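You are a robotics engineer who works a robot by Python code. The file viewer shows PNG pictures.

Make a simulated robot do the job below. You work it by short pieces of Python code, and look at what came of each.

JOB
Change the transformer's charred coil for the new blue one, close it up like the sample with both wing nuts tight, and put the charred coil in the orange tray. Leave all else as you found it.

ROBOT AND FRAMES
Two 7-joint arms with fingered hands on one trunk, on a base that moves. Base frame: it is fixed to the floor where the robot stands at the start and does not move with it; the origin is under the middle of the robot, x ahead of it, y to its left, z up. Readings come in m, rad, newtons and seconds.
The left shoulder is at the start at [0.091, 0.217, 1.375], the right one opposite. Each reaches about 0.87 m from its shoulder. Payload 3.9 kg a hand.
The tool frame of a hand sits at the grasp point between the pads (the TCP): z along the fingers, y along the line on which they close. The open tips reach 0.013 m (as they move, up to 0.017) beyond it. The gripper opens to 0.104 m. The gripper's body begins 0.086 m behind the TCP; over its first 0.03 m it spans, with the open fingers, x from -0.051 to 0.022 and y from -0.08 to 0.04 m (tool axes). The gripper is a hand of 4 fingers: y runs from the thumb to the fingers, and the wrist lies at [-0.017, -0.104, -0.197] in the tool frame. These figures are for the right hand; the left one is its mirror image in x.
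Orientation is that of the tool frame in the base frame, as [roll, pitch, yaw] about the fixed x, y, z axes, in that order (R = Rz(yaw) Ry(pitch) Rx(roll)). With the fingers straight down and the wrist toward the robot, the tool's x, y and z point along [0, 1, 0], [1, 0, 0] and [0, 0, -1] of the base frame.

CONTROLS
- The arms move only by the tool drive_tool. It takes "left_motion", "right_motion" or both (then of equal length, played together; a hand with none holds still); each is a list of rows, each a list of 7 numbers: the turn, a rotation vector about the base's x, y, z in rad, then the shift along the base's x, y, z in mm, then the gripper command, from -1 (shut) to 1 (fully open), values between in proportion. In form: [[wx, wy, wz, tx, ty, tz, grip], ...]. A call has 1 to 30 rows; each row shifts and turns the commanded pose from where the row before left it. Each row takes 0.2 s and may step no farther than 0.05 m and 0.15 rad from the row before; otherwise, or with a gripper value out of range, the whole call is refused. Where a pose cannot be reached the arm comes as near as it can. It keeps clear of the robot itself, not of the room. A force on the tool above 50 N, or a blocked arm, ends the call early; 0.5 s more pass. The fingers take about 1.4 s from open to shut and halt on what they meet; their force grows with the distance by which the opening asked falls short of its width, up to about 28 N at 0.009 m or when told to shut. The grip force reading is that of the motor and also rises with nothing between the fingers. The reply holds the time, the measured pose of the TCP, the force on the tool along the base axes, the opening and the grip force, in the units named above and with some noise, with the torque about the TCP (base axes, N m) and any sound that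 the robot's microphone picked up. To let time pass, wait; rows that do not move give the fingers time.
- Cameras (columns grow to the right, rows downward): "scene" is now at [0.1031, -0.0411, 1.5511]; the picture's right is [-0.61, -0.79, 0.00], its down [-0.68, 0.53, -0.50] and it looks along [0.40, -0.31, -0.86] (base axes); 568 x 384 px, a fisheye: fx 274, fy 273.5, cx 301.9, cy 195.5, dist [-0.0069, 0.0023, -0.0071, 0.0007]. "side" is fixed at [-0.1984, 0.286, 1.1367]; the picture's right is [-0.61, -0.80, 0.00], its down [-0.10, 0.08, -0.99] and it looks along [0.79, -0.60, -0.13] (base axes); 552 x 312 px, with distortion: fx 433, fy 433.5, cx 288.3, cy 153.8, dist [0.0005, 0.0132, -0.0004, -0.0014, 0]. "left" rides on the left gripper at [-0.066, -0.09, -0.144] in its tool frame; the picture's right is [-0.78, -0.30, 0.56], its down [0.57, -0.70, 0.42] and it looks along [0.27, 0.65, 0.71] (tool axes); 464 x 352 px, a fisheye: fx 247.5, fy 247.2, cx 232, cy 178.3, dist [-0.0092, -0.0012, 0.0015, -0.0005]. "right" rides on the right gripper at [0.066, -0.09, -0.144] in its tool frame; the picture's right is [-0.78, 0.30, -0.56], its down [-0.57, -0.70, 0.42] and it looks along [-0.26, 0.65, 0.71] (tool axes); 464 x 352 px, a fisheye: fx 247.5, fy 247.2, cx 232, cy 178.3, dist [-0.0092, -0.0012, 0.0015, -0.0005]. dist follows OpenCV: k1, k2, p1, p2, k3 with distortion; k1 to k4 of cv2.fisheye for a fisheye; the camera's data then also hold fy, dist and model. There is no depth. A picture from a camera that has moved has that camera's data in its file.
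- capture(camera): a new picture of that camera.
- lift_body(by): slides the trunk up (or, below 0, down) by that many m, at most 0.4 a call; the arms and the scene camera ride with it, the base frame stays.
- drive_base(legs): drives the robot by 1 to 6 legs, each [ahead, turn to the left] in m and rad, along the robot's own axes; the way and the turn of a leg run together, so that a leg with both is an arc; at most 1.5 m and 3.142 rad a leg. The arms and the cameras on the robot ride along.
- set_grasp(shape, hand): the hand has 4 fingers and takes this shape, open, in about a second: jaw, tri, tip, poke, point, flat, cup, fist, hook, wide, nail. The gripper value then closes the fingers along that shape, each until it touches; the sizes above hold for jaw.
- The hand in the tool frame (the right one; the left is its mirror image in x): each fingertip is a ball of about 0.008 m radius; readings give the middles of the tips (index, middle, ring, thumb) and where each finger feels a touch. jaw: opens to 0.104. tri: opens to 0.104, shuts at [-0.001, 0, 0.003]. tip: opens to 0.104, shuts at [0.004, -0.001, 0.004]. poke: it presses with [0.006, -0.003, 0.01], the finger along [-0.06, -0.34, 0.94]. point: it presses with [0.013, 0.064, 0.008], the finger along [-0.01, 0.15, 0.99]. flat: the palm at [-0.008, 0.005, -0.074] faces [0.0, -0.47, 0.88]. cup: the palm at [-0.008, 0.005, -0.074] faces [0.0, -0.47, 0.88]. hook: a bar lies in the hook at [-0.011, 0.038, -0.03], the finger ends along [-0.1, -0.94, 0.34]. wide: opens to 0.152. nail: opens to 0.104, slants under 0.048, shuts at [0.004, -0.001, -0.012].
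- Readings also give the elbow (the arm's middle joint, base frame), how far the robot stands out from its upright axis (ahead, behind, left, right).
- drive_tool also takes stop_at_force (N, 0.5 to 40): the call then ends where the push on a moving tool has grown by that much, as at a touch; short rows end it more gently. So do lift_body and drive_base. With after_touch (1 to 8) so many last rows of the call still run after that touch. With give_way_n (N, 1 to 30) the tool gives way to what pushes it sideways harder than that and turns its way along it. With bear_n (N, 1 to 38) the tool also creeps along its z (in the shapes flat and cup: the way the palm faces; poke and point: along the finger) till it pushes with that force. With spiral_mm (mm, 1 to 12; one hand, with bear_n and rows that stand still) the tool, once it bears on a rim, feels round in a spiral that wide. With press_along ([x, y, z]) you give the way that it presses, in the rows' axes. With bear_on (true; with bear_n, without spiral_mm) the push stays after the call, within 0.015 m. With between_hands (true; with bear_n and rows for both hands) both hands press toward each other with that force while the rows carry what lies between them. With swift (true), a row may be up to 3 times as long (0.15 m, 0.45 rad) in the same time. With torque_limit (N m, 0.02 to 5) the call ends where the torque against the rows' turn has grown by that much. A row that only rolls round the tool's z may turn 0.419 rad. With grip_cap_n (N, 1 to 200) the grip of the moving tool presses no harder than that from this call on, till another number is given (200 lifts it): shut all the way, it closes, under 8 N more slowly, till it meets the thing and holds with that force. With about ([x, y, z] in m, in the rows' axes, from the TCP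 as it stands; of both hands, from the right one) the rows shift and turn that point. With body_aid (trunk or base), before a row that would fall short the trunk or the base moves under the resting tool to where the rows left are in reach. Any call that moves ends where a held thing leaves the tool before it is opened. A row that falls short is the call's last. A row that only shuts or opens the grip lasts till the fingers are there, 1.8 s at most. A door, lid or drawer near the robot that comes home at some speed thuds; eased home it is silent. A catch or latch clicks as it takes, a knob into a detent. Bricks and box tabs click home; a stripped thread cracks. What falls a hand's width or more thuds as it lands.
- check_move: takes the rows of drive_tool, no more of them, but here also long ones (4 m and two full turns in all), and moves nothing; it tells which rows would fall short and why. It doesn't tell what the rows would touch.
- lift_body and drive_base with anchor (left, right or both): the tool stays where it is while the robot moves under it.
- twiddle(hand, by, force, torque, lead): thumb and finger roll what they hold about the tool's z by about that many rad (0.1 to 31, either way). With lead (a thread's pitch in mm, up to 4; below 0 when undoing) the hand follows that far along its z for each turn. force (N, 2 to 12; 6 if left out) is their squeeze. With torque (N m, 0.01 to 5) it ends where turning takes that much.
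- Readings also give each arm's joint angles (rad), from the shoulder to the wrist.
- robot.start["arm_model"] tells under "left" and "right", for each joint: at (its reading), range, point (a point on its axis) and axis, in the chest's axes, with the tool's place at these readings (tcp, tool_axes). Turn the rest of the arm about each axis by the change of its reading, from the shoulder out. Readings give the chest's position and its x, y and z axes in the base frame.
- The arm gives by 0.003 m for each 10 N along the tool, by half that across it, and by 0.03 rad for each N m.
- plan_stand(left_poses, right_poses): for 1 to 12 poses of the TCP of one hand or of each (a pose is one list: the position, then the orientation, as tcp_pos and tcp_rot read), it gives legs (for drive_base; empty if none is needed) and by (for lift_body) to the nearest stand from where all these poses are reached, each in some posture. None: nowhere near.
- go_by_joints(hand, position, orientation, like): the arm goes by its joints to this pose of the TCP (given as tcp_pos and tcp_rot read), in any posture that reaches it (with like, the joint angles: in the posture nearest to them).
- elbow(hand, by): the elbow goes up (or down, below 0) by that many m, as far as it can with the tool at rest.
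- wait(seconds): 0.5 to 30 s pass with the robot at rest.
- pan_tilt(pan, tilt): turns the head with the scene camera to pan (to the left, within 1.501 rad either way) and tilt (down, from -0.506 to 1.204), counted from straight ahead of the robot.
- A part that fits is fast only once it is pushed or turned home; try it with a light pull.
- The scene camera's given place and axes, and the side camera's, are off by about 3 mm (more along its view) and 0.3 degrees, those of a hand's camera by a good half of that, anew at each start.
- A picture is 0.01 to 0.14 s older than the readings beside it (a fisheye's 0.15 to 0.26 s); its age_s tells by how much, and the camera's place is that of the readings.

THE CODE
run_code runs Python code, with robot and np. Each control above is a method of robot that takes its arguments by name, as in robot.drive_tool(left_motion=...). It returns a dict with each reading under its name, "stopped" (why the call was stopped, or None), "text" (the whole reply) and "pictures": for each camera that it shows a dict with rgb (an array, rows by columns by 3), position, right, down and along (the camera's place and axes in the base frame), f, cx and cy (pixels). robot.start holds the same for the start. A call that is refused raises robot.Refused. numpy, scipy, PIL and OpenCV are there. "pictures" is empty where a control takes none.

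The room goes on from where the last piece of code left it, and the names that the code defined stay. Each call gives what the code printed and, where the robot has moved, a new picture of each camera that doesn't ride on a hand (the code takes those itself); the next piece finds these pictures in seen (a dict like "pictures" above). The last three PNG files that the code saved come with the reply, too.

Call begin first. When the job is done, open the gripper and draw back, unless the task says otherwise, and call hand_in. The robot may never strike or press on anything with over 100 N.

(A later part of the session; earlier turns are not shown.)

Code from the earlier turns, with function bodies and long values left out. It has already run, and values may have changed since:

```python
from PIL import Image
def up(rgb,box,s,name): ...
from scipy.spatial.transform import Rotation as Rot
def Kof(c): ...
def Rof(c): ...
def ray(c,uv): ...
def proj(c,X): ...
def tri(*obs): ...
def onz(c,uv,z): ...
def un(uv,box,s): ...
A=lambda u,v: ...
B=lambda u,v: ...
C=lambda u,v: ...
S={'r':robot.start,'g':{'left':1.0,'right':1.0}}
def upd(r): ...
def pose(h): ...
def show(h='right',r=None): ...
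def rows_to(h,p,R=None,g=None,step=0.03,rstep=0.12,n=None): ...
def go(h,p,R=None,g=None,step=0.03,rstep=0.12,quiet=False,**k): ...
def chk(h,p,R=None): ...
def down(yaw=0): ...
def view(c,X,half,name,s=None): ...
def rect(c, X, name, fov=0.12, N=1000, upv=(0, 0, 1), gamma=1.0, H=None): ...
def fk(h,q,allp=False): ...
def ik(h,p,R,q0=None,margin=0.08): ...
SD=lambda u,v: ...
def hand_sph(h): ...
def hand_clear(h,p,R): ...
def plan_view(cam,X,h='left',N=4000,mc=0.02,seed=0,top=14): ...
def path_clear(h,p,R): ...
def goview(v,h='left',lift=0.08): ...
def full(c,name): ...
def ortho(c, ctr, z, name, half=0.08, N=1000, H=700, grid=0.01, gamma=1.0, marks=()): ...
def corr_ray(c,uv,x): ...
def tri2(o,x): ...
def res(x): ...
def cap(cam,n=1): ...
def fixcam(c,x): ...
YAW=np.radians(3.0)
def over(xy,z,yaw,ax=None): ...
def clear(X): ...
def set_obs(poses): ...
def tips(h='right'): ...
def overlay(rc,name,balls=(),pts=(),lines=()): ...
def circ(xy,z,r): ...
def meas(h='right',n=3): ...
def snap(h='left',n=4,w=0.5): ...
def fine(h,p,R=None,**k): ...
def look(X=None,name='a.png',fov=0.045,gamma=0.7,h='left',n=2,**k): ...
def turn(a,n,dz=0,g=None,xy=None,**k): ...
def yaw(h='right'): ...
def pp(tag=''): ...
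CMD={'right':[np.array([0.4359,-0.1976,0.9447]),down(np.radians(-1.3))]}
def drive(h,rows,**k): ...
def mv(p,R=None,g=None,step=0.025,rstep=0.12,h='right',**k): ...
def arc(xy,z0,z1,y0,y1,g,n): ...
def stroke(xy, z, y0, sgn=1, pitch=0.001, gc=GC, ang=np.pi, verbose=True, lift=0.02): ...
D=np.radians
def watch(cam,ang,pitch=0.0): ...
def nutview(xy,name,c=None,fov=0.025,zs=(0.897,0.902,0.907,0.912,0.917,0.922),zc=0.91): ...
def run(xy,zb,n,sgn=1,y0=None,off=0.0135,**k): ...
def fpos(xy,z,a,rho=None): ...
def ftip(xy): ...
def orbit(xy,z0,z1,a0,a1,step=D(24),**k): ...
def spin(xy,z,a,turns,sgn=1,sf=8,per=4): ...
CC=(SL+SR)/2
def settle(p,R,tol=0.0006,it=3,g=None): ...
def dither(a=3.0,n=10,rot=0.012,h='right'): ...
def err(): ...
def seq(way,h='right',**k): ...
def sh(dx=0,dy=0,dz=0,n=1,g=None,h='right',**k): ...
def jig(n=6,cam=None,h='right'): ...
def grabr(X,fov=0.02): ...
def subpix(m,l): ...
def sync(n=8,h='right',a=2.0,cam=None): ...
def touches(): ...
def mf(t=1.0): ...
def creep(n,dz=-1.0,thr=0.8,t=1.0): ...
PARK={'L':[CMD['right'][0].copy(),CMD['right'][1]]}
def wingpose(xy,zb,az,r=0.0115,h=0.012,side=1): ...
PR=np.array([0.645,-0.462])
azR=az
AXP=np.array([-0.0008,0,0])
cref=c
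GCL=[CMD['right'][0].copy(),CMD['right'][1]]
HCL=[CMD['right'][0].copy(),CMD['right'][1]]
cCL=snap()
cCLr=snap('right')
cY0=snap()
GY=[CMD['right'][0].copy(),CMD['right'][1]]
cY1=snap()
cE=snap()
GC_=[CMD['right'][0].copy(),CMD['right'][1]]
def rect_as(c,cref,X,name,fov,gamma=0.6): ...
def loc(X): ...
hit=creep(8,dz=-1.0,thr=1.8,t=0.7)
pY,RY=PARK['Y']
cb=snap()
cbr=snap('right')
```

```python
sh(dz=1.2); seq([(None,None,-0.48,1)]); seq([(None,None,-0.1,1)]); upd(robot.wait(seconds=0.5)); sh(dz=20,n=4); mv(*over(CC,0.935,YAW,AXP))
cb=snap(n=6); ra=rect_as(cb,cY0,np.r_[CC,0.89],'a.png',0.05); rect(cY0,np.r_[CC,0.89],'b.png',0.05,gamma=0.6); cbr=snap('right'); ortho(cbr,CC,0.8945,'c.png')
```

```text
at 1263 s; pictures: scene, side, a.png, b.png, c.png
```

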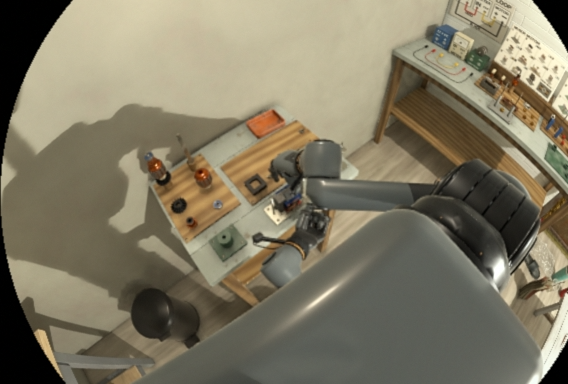

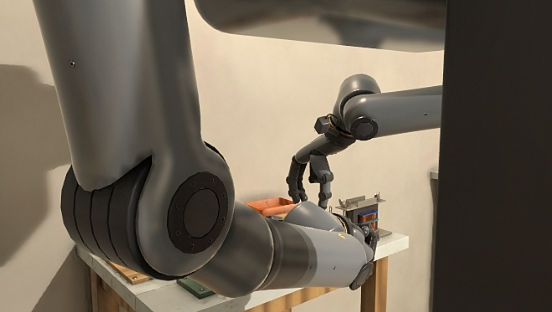

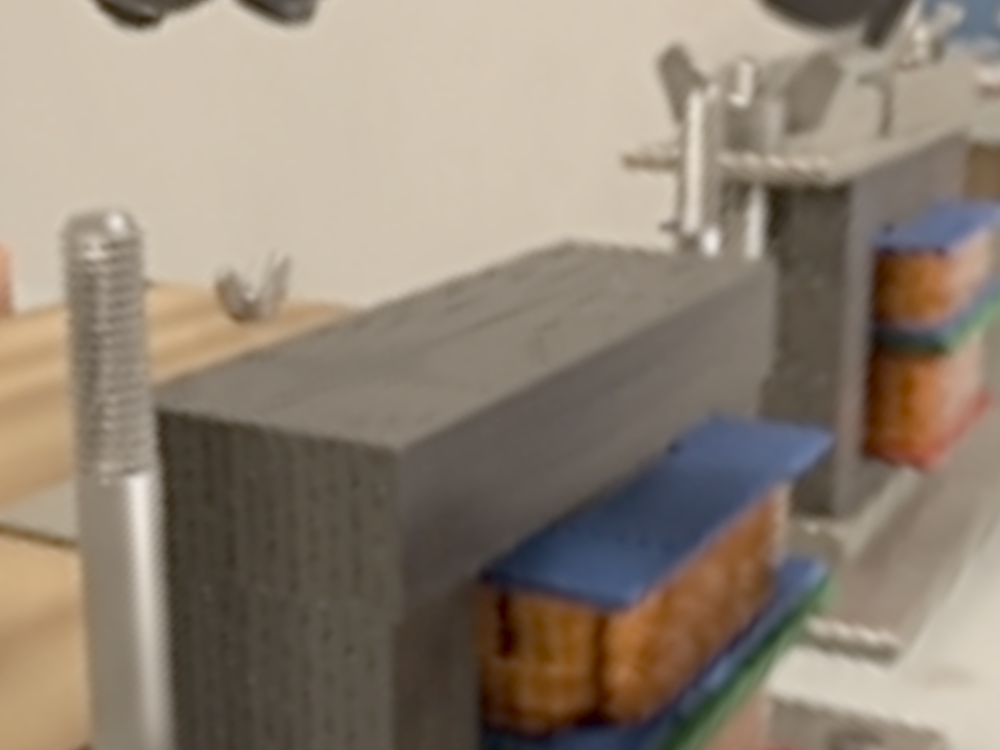

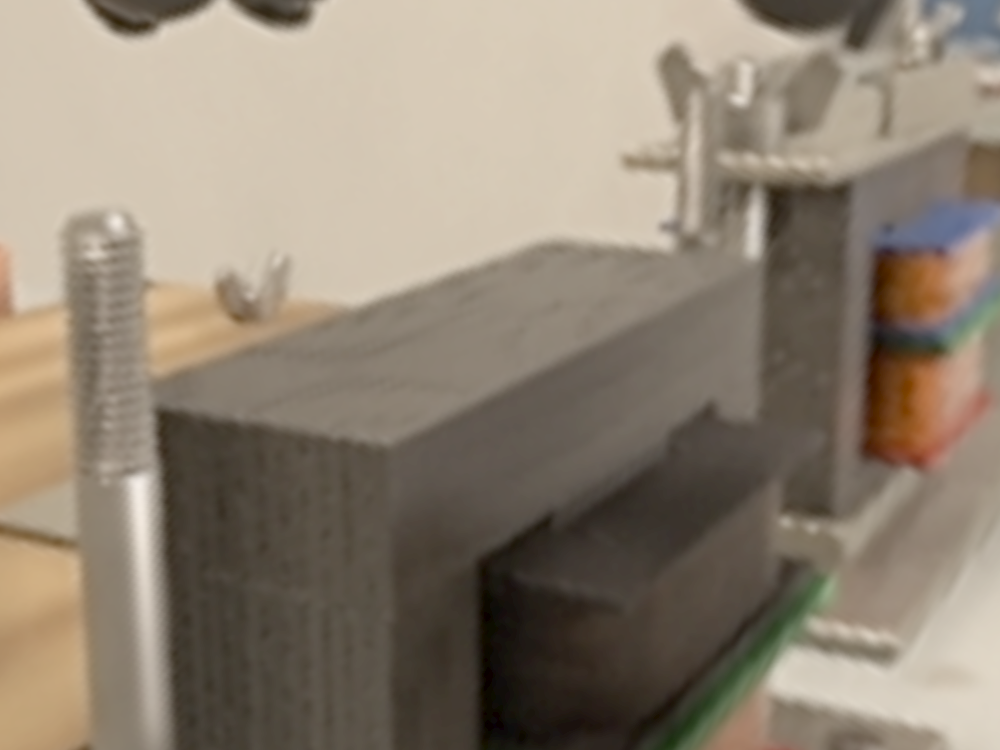

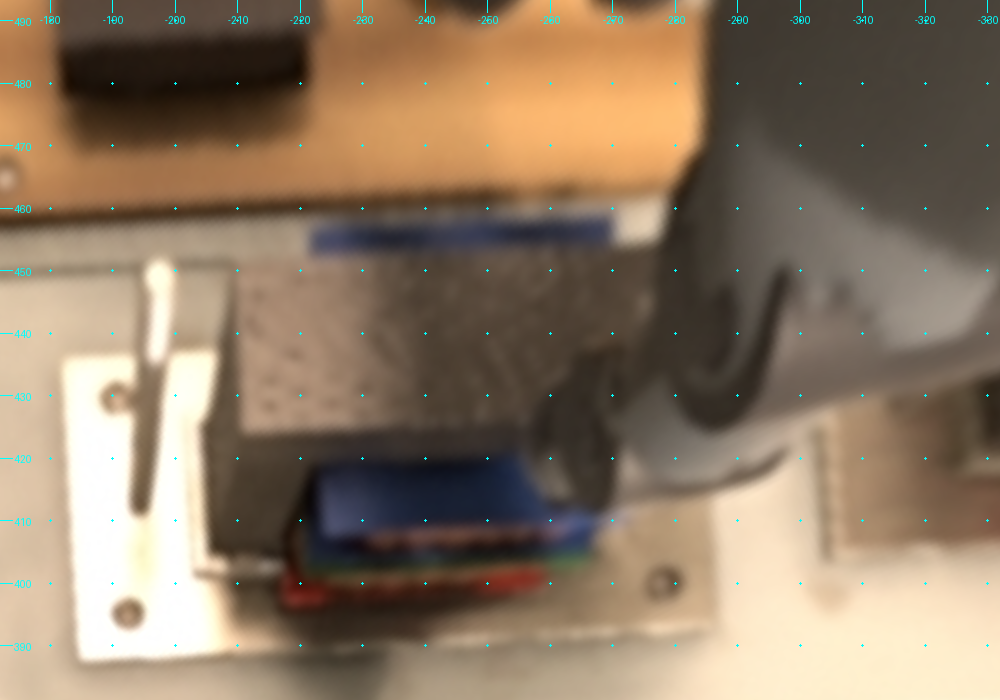

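```python
pG=GY[0]+[0,0,0.0007]; RG=Rot.from_euler('z',D(0.8))*GY[1]
seq([(pG,RG,-0.15,9)],stop_at_force=3)
seq([(None,None,-0.4,1)]); seq([(None,None,-1,1)],grip_cap_n=12); meas(n=1); pp(); print(touches())
seq([(pG+[0.0013,0,0.0025],Rot.from_euler('z',D(0.7))*RG,-1,3)]); print(mf(0.7))
cb=snap(n=6); ra=rect_as(cb,cY0,np.r_[CC,0.89],'a.png',0.05)
```

```text
[ 438.2 -251.7  895.1] yaw 4.1 tilt [ 4. -3.] F [0.1 0.7 0.8] Tz 0.01 gap 0.0237 gf 12.1 chest z 1.3497
[array([0.0092, 0.0138, 0.0047]), array([-0.0109,  0.0141,  0.0035]), None, array([ 0.    , -0.0139,  0.0031])]
[ 0.41 -0.09 -1.67]
at 1273 s; pictures: scene, side, a.png
```

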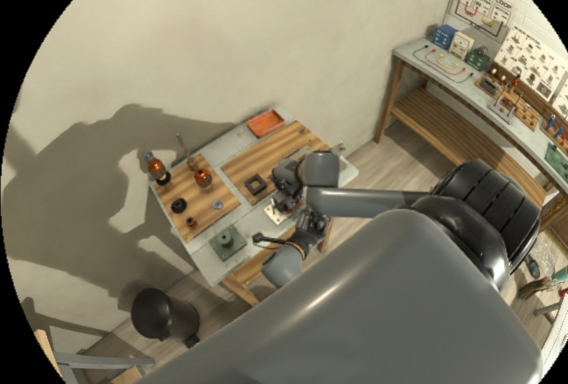

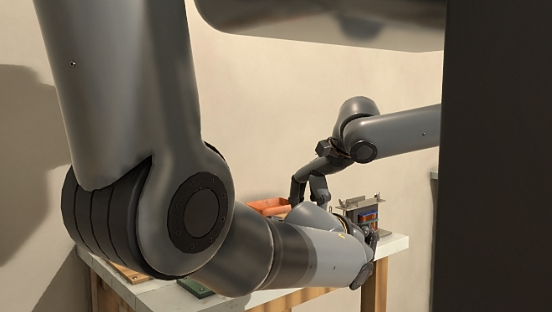

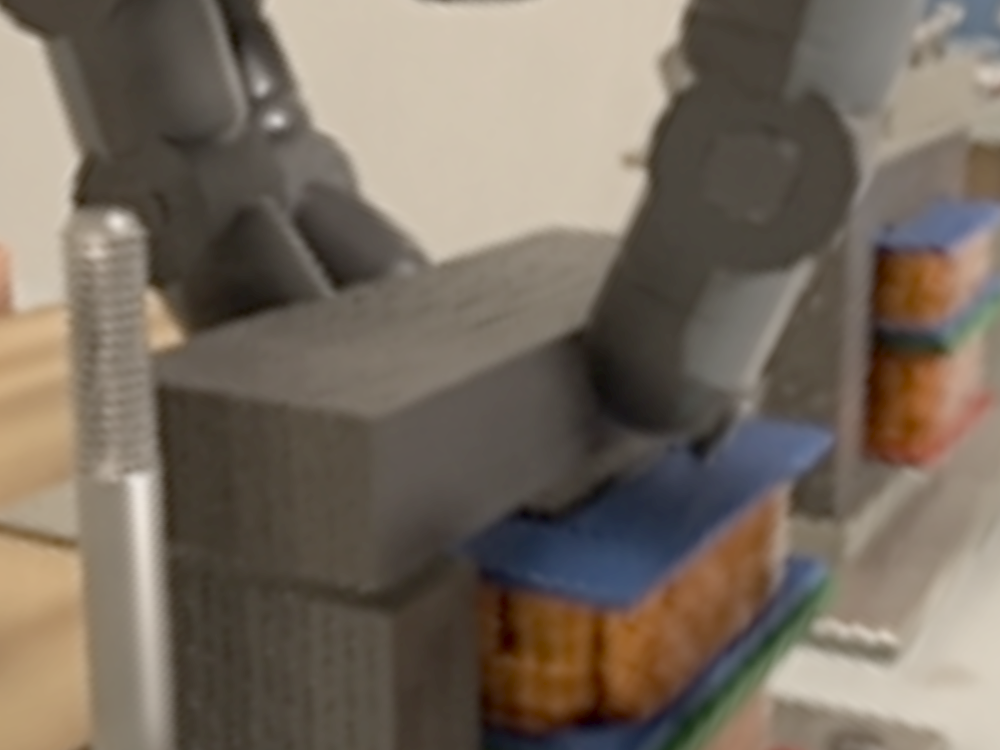

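```python
def yk(name='a.png',ref=None):
    cb=snap(n=5); ims=[]
    for X in ([0.4215,-0.2115,0.889],[0.4545,-0.293,0.893]):
        a=rect_as(cb,cY0,X,None,0.012)['rgb']; b=rect(cY0,X,None,0.012,gamma=0.6)['rgb']
        im=np.vstack([a[75:675:2,::2],b[75:675:2,::2]]).astype(float); im=np.clip((im-40)*1.9,0,255).astype(np.uint8); im[:,::50]=(0,255,255); ims.append(im)
    Image.fromarray(np.hstack(ims)).save(name); return cb
seq([(CMD['right'][0]+[-0.0005,0,0.001],Rot.from_euler('z',D(2.0))*CMD['right'][1],-1,3)]); print(mf(0.7))
cb=yk('a.png'); ra=rect_as(cb,cY0,np.r_[CC,0.89],'b.png',0.05)
```

```text
[-0.06 -0.03 -2.95]
at 1278 s; pictures: scene, side, a.png, b.png
```

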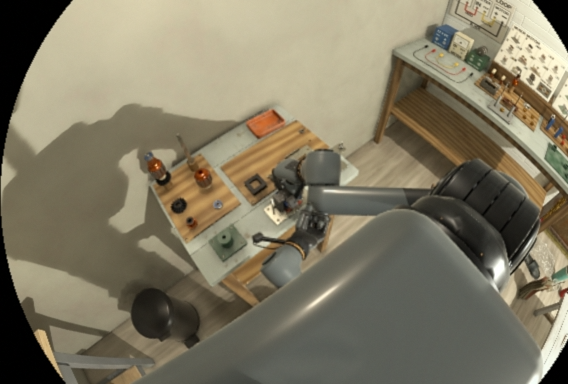

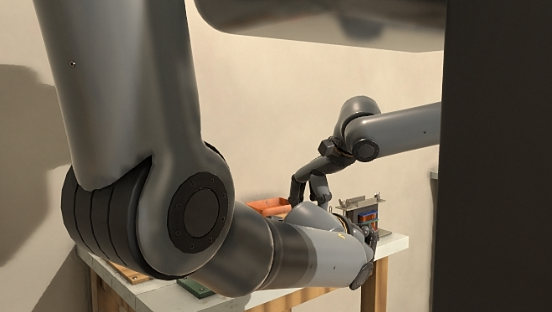

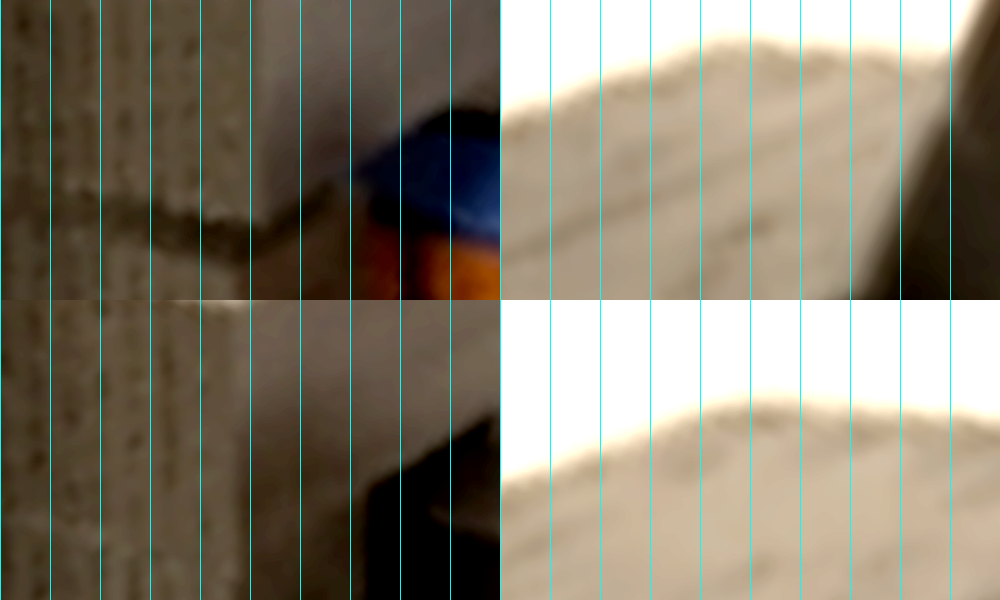

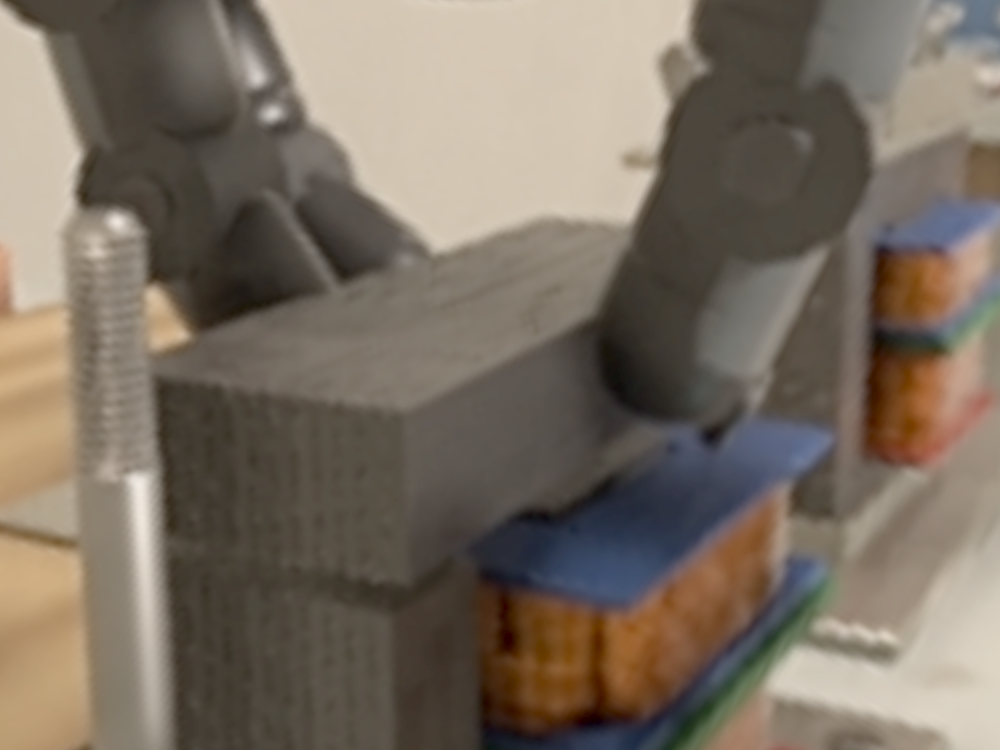

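```python
seq([(CMD['right'][0]+[0.0003,0,-0.001],Rot.from_euler('z',D(-1.1))*CMD['right'][1],-1,3)]); print(mf(0.7))
cb=yk('a.png')
print(creep(4,dz=-1.0,thr=2.2,t=0.7))
cb=yk('b.png')
```

```text
[ 0.19 -0.05 -2.52]
  cmd z 896.8 meas 896.2 [-0.1  -0.25 -0.42]
  cmd z 895.8 meas 895.1 [ 0.25 -0.46  0.37]
  cmd z 894.8 meas 894.8 [-0.21 -0.33  1.61]
  cmd z 893.8 meas 893.7 [ 1.33 -1.54  4.48]
True
at 1292 s; pictures: scene, side, a.png, b.png
```

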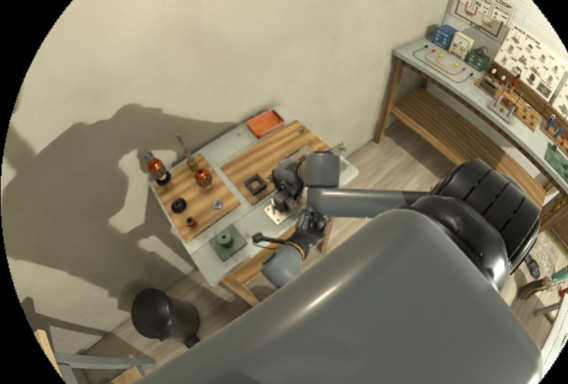

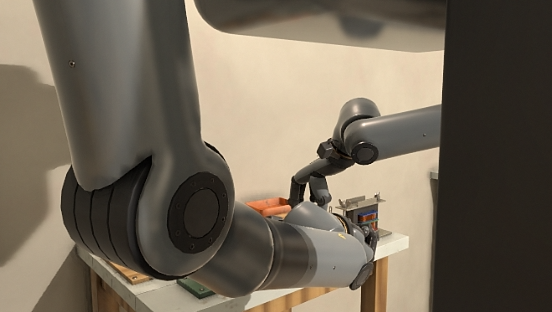

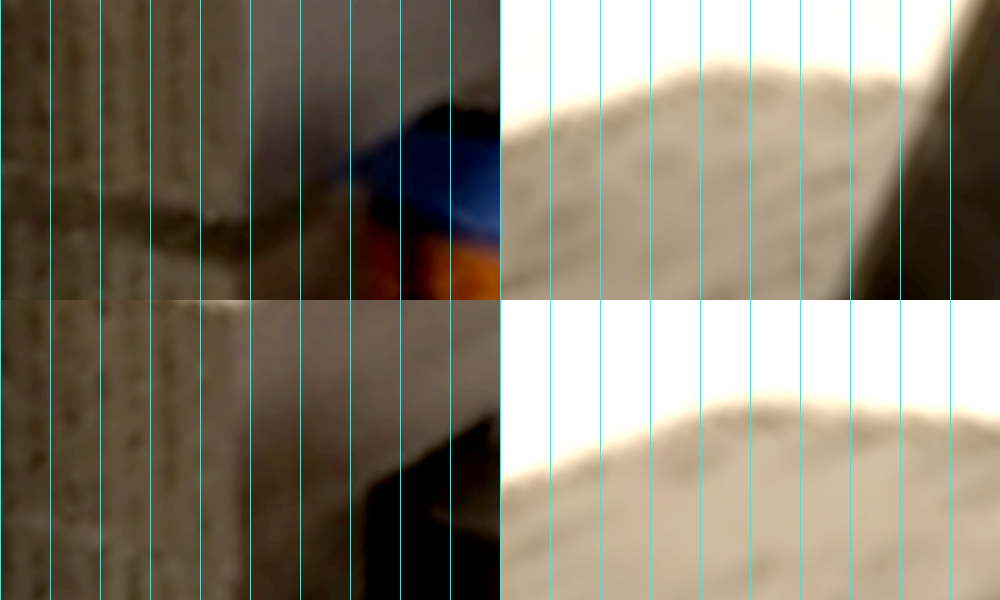

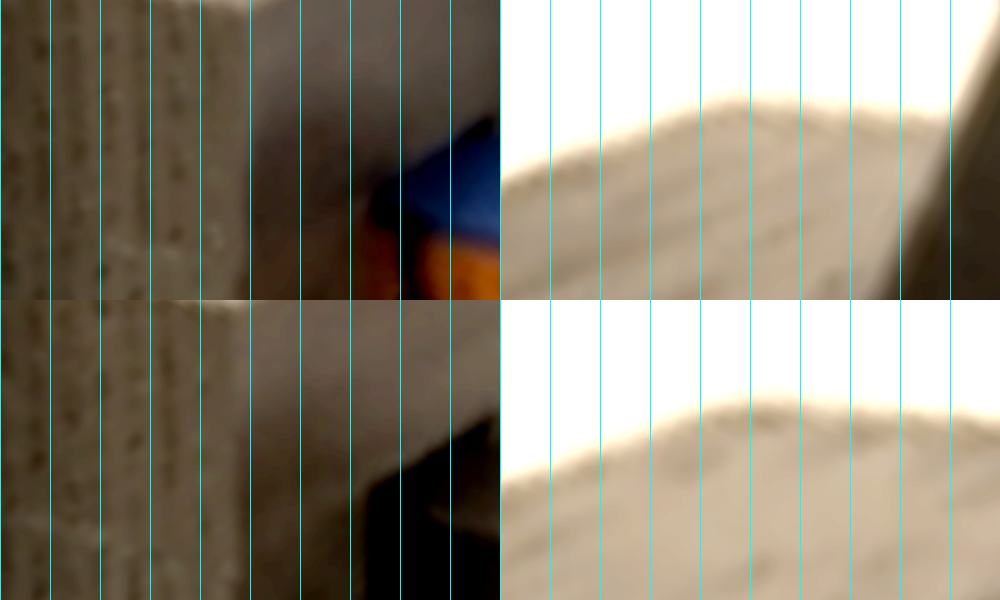

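```python
seq([(None,None,-1,2)],grip_cap_n=4); seq([(None,None,-0.5,1)]); seq([(None,None,-0.1,1)]); upd(robot.wait(seconds=0.5)); sh(dz=20,n=4); mv(*over(CC,0.935,YAW,AXP))
cb=yk('a.png'); ra=rect_as(cb,cY0,np.r_[CC,0.89],'b.png',0.05); cbr=snap('right'); ortho(cbr,CC,0.8945,'c.png')
```

```text
at 1302 s; pictures: scene, side, a.png, b.png, c.png
```

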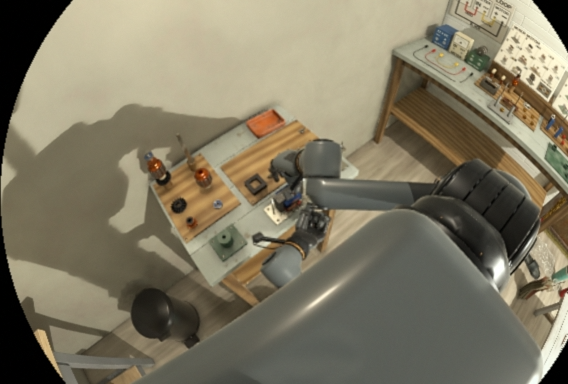

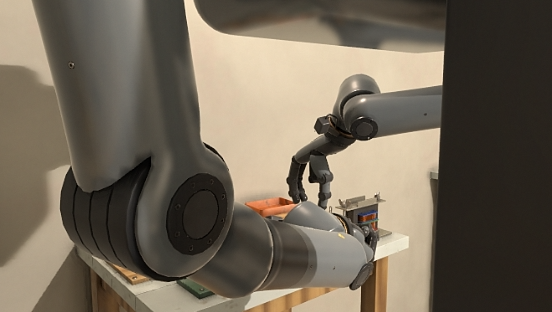

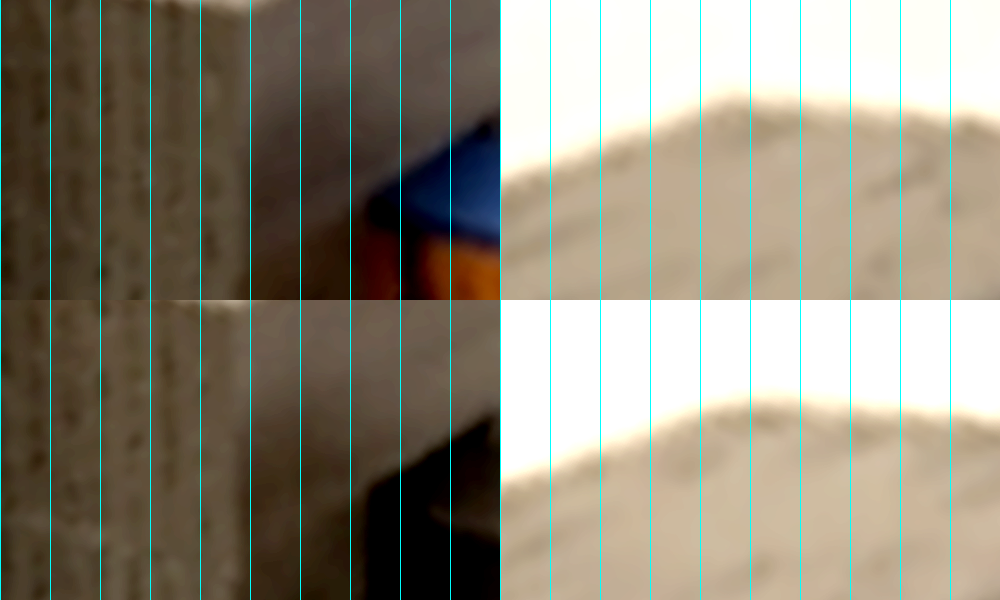

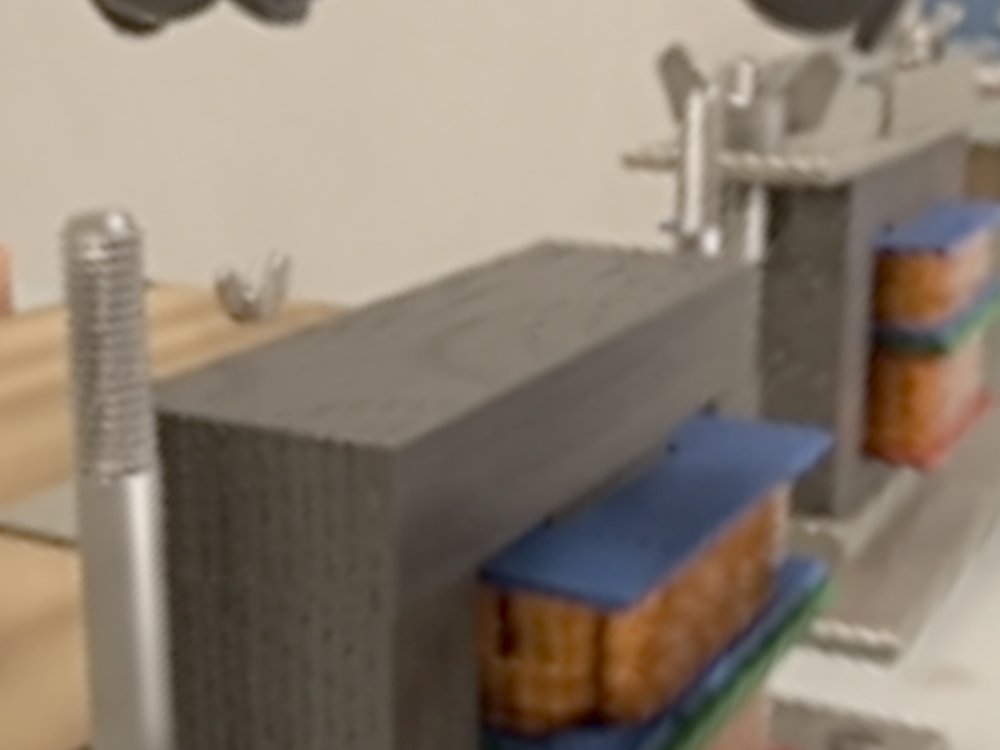

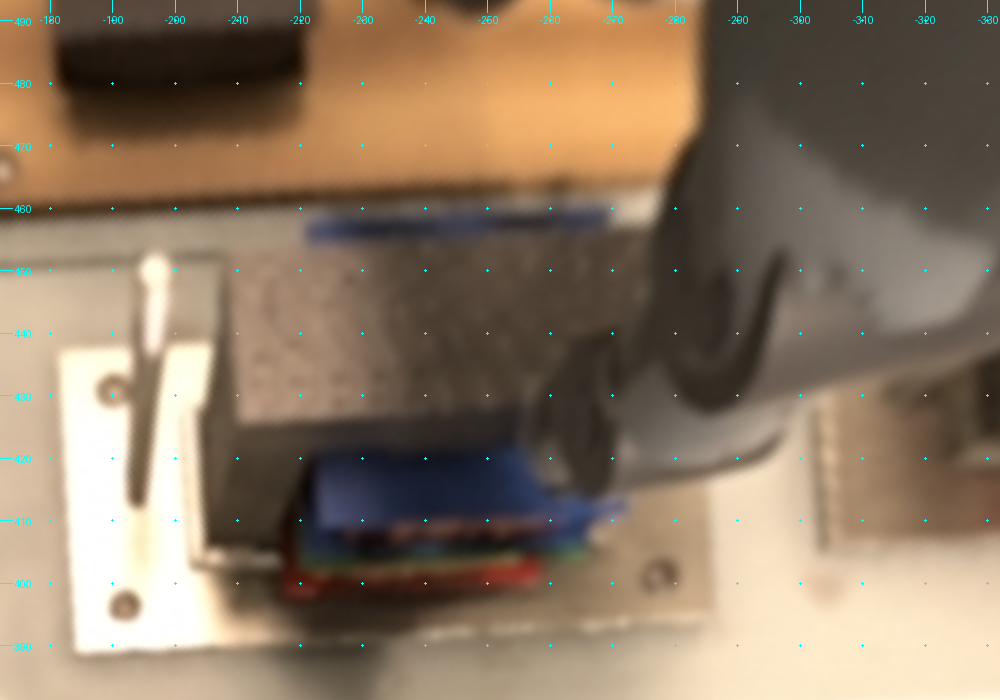

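```python
pC,RC=PARK['C']
mv(CMD['right'][0]+[0,0,0.025]); mv(pC+[0,0,0.12],RC,g=-0.05); mv(pC+[0,0,0.03],RC); print(sync(10)); mv(pC+[0,0,0.03],RC)
seq([(pC+[0,0,0.0012],RC,-0.05,7)],stop_at_force=3); meas(n=1); pp()
seq([(None,None,-0.3,1)]); seq([(None,None,-1,1)],grip_cap_n=12); meas(n=2); pp(); print(touches())
sh(dz=8,n=4); print(mf(0.6)); sh(dz=115,n=8); print(touches())
mv(HCL[0]+[0,0,0.035],HCL[1],step=0.015); mv(HCL[0]+[0,0,0.01],HCL[1]); print(sync(10)); mv(HCL[0]+[0,0,0.01],HCL[1]); mv(HCL[0],HCL[1],step=0.004,stop_at_force=3); print(mf(0.6))
cb=snap(); ra=rect_as(cb,cCL,np.r_[CC,0.91],'a.png',0.07,gamma=0.7); cbr=snap('right'); rb=rect_as(cbr,cCLr,np.r_[CC,0.91],'b.png',0.08,gamma=0.7)
```

```text
(array([ 0.06,  0.04, -0.05]), array([0.58, 0.66, 0.63]), array([-3.4, -3.3,  4. ]))
 [ 562.6 -370.8  841.5] yaw 3.0 tilt [-3. -1.] F [-0.8  0.  -1.3] Tz -0.01 gap 0.0491 gf 0.0 chest z 1.35
 [ 562.9 -370.9  841.4] yaw 3.0 tilt [-3. -1.] F [-0.2 -0.2  0.1] Tz 0.03 gap 0.0294 gf 12.5 chest z 1.35
[array([0.0092, 0.0182, 0.0039]), array([-0.0109,  0.0176,  0.0037]), None, array([ 0.0002, -0.0174,  0.0036])]
[-0.12  0.24 -0.75]
[array([0.0096, 0.018 , 0.0047]), array([-0.011 ,  0.0179,  0.0044]), None, array([ 0.0004, -0.0172,  0.003 ])]
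(array([-0.12,  0.05,  0.37]), array([0.71, 0.64, 0.7 ]), array([-1.3,  2.3, -0. ]))
[ 0.34  0.05 -1.05]
at 1347 s; pictures: scene, side, a.png, b.png
```

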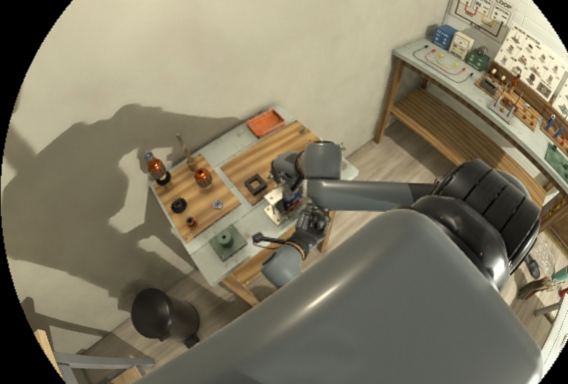

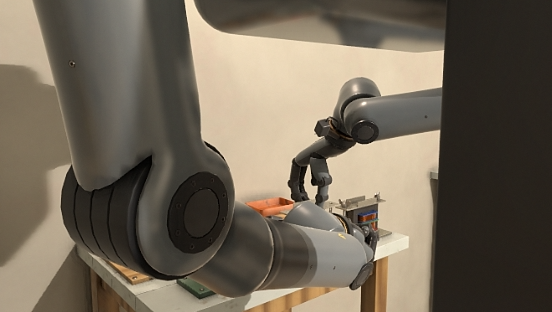

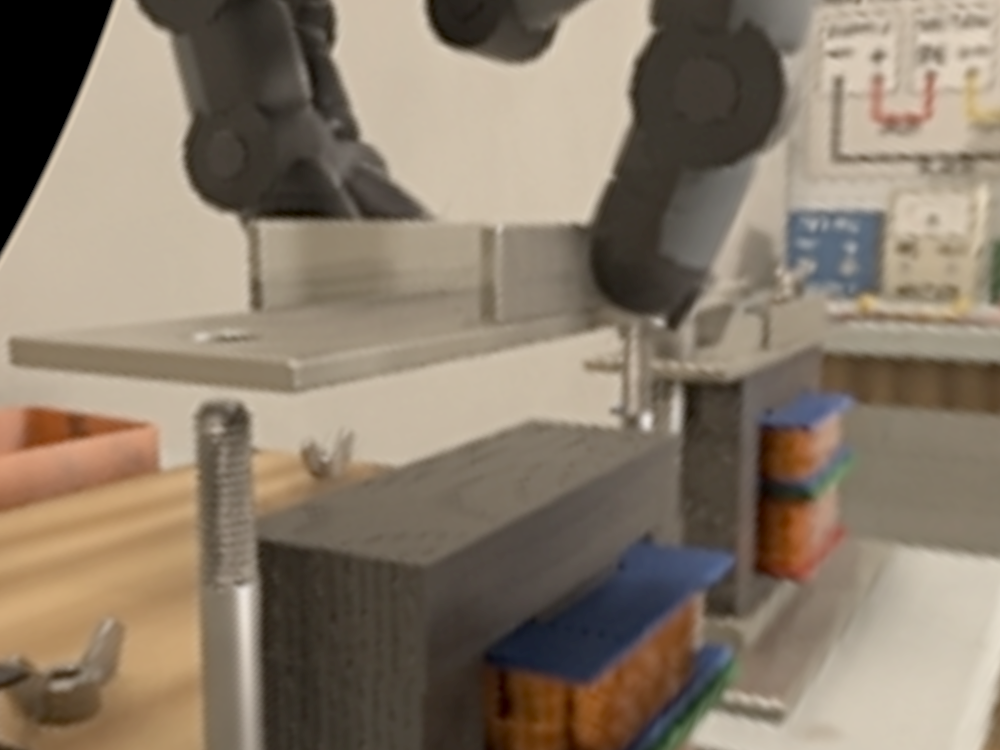

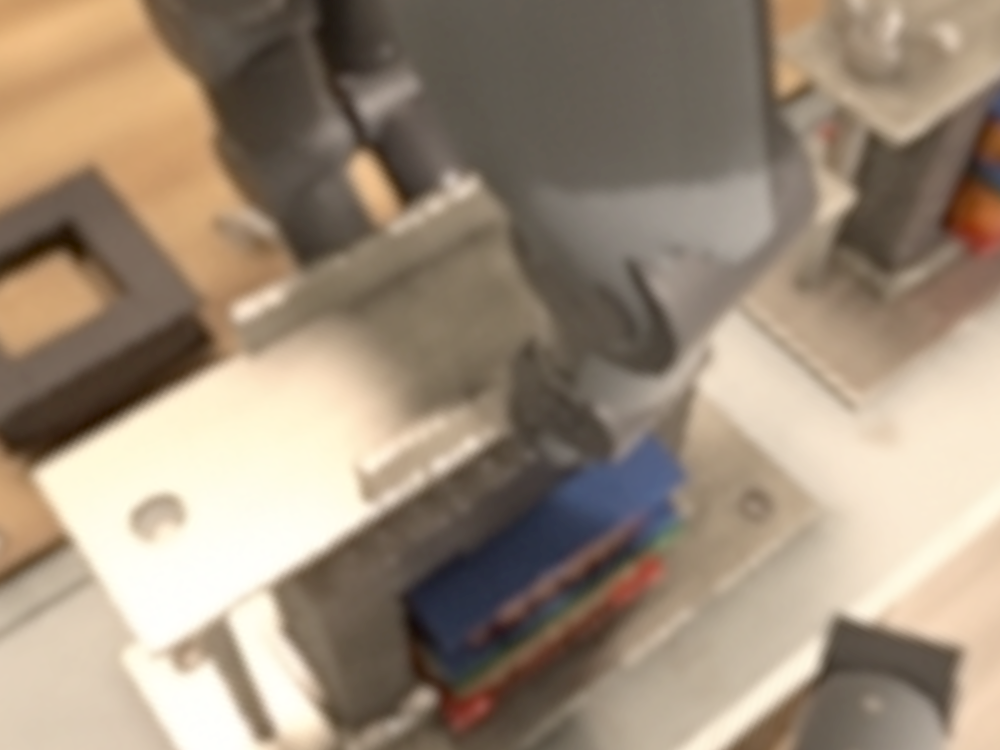

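```python
hit=creep(9,dz=-1.0,thr=1.5,t=0.7)
cb=snap(n=2); ra=rect_as(cb,cCL,np.r_[CC,0.91],'a.png',0.07,gamma=0.7)
```

```text
cmd z 929.0 meas 928.7 [-0.34  0.02  0.31]
  cmd z 928.0 meas 928.3 [-0.1   0.46  0.01]
  cmd z 927.0 meas 927.3 [0.22 0.11 0.  ]
  cmd z 926.0 meas 926.0 [ 0.14 -0.06 -0.23]
  cmd z 925.0 meas 925.1 [ 0.09 -0.1   0.43]
  cmd z 924.0 meas 923.4 [ 0.14 -0.11 -0.11]
  cmd z 923.0 meas 923.1 [-0.11  0.05  0.22]
  cmd z 922.0 meas 922.5 [ 0.32 -0.08  0.31]
  cmd z 921.0 meas 920.6 [ 0.05  0.29 -0.05]
at 1361 s; pictures: scene, side, a.png
```

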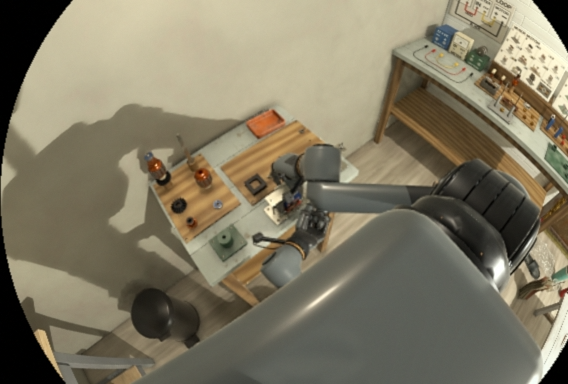

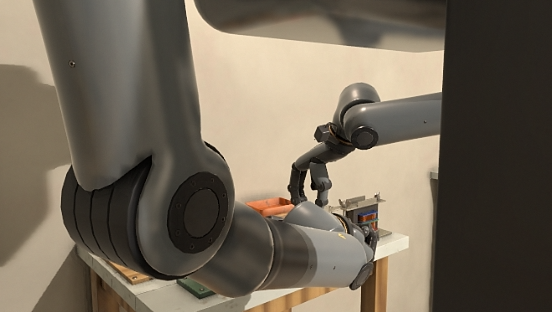

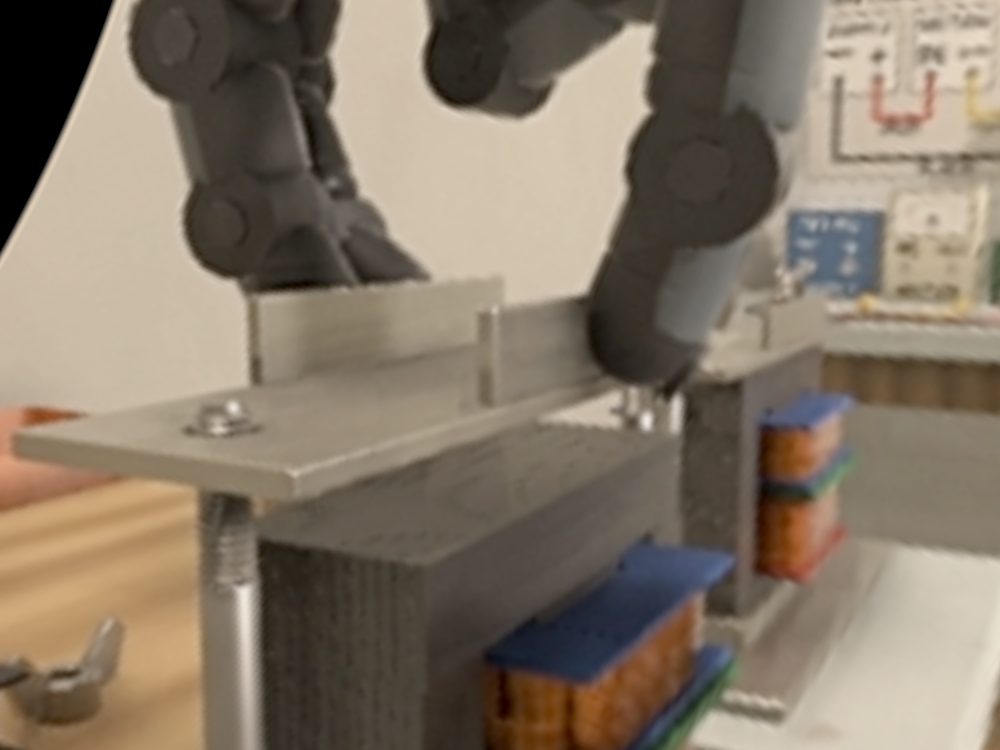

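```python
sh(dz=-9,n=6,stop_at_force=4); print(mf(0.6))
hit=creep(7,dz=-1.0,thr=1.6,t=0.7); print(CMD['right'][0]-GCL[0])
if hit and CMD['right'][0][2]-GCL[0][2]<0.002:
    seq([(None,None,-1,2)],grip_cap_n=4); seq([(None,None,-0.35,1)]); seq([(None,None,0,1)]); upd(robot.wait(seconds=0.5)); sh(dz=20,n=4); mv(*over(CC,0.955,YAW,AXP))
cb=snap(); ra=rect_as(cb,cref,np.r_[CC,0.895],'a.png',0.07,gamma=0.7)
mv(*over(CC+[0,-0.06],0.96,YAW,AXP)); cbr=snap('right'); ortho(cbr,CC,0.897,'b.png',half=0.09)
```

```text
[-0.05  0.07 -0.78]
  cmd z 911.0 meas 910.6 [ 0.32 -0.11  0.21]
  cmd z 910.0 meas 909.8 [ 0.33  0.07 -0.08]
  cmd z 909.0 meas 909.4 [ 0.37 -0.02  0.01]
  cmd z 908.0 meas 907.0 [0.36 0.05 1.59]
  cmd z 907.0 meas 906.8 [0.55 0.29 3.22]
[ 0. -0. -0.]
at 1381 s; pictures: scene, side, a.png, b.png
```

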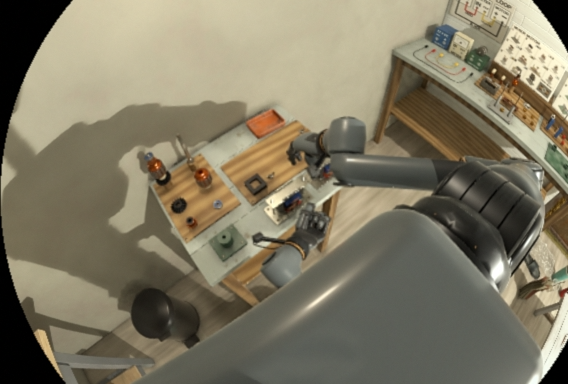

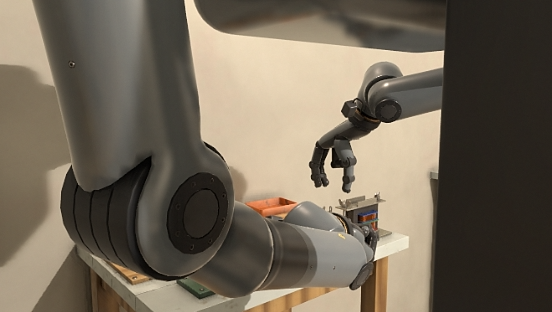

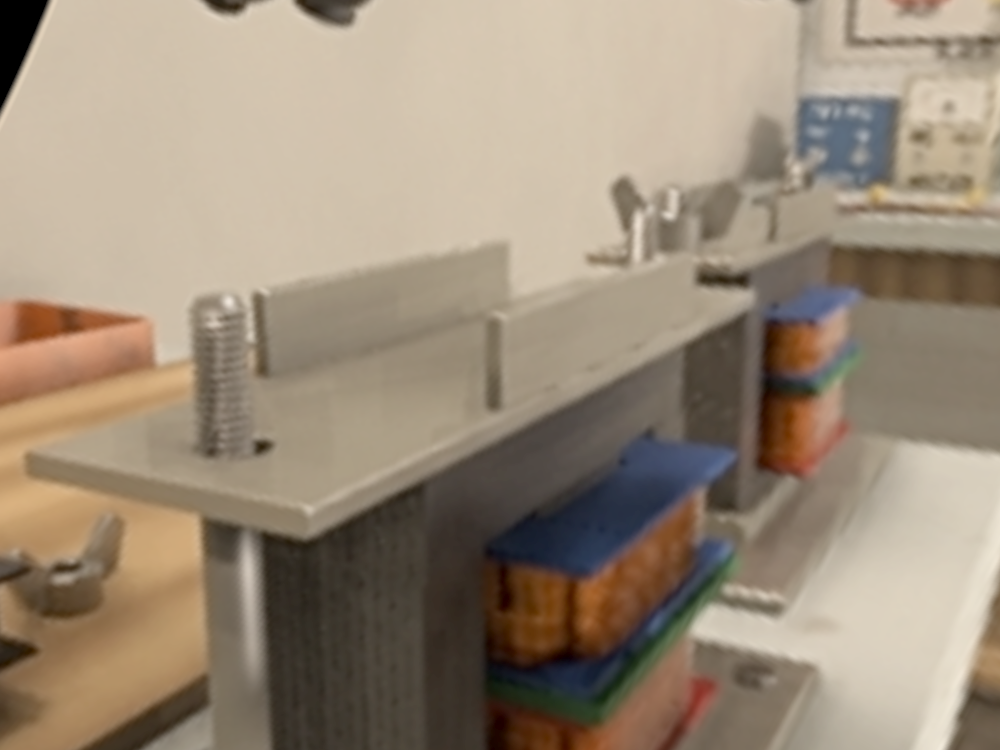

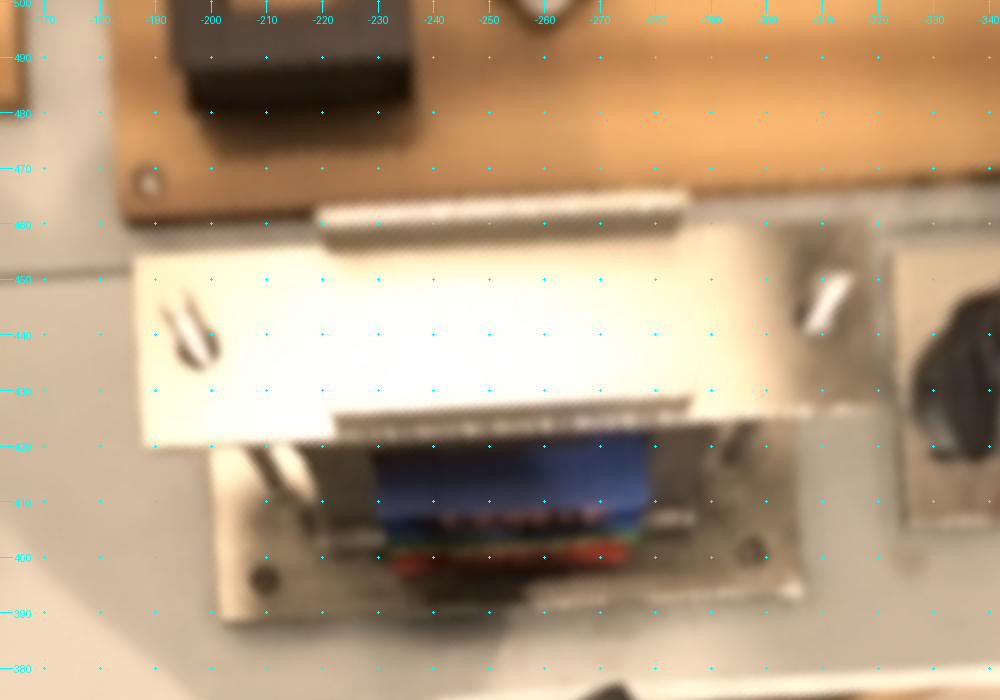

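```python
mv(CMD['right'][0]+[0.05,0,0.02])
r=upd(robot.set_grasp(shape='tip',hand='right')); S['g']['right']=1; seq([(None,None,-0.7,1)])
pR,RR=PARK['R']
mv(pR+[0,0,0.12],RR); mv(pR+[0,0,0.035],RR); print(sync(10)); mv(pR+[0,0,0.035],RR)
cr=snap('right'); oR=ortho(cr,PR,0.8465,'a.png',half=0.04)
print(pR, np.degrees(azR))
```

```text
(array([0.59, 0.14, 0.02]), array([0.73, 0.47, 0.88]), array([ 0.5, -2.3, -2.9]))
[ 0.6436 -0.4769  0.8445] 88.5299682866136
at 1402 s; pictures: scene, side, a.png
```

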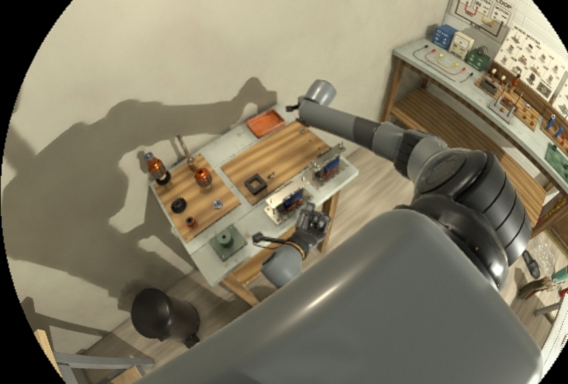

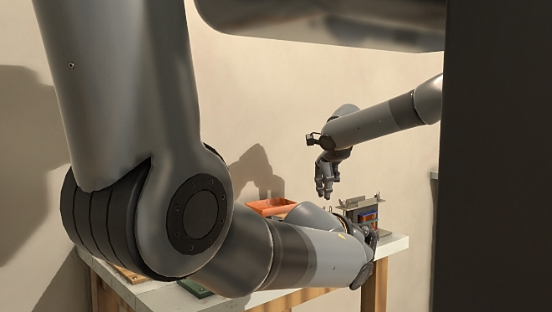

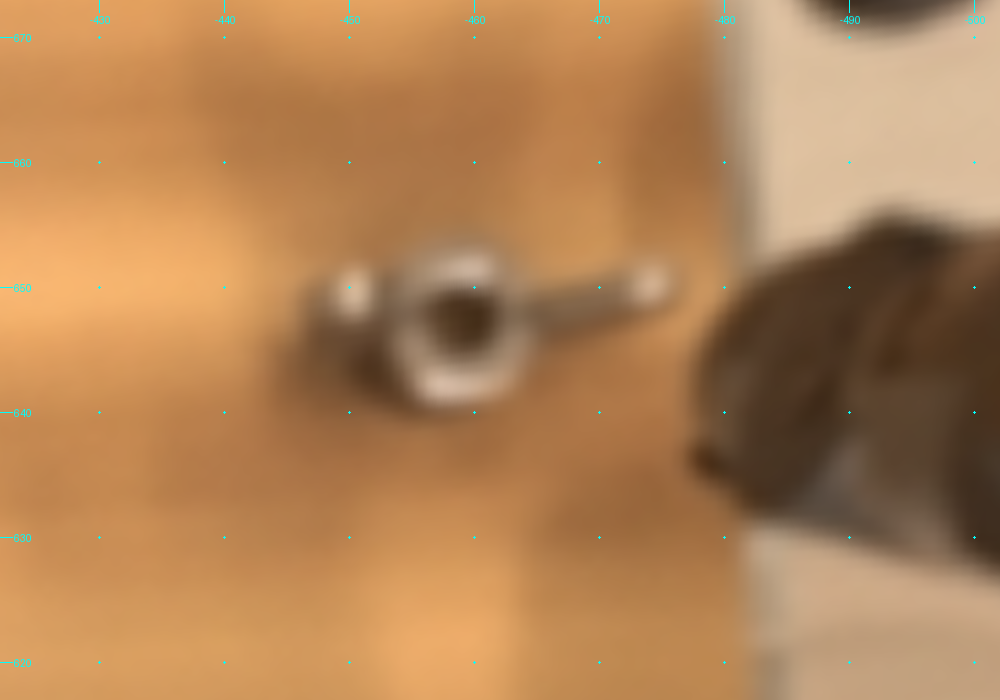

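```python
PR2=np.array([0.6457,-0.4606]); azR=D(92)
kw=dict(side=-1,r=0.0118,h=0.0125)
mv(*wingpose(PR2,0.85,azR,**kw)); seq([(*wingpose(PR2,0.830,azR,**kw),-0.7,5)],stop_at_force=3); meas(n=1); pp()
rr=look(np.r_[PR2,0.84],'a.png',fov=0.035,h='right')
seq([(None,None,-0.87,1)]); seq([(None,None,-1,1)],grip_cap_n=7); meas(n=2); pp(); print(touches()); print(S['r']['right_fingertips'][[0,3]])
rr=look(np.r_[PR2,0.84],'b.png',fov=0.035,h='right')
sh(dz=10,n=5); meas(n=2); pp(); print(touches())
rr=look(np.r_[PR2,0.85],'c.png',fov=0.035,h='right')
```

```text
[ 645.3 -475.3  845.9] yaw -22.1 tilt [3. 3.] F [-0.2  0.7 -0.1] Tz -0.02 gap 0.0154 gf 0.1 chest z 1.3494
 [ 645.3 -475.6  845.8] yaw -22.1 tilt [3. 3.] F [0.8 0.4 0.4] Tz -0.005 gap 0.0002 gf 3.0 chest z 1.3494
[array([0.0047, 0.0012, 0.0048]), None, None, array([ 0.0031, -0.0029,  0.0044])]
[[ 0.0069  0.0062  0.0039]
 [-0.0011 -0.0079  0.0024]]
 [ 644.4 -476.4  855.1] yaw -22.1 tilt [3. 3.] F [ 0.3  0.4 -0.2] Tz -0.015 gap 0.0002 gf 3.5 chest z 1.3494
[array([0.0052, 0.001 , 0.0052]), None, None, array([ 0.0032, -0.0028,  0.0055])]
at 1415 s; pictures: scene, side, a.png, b.png, c.png
```

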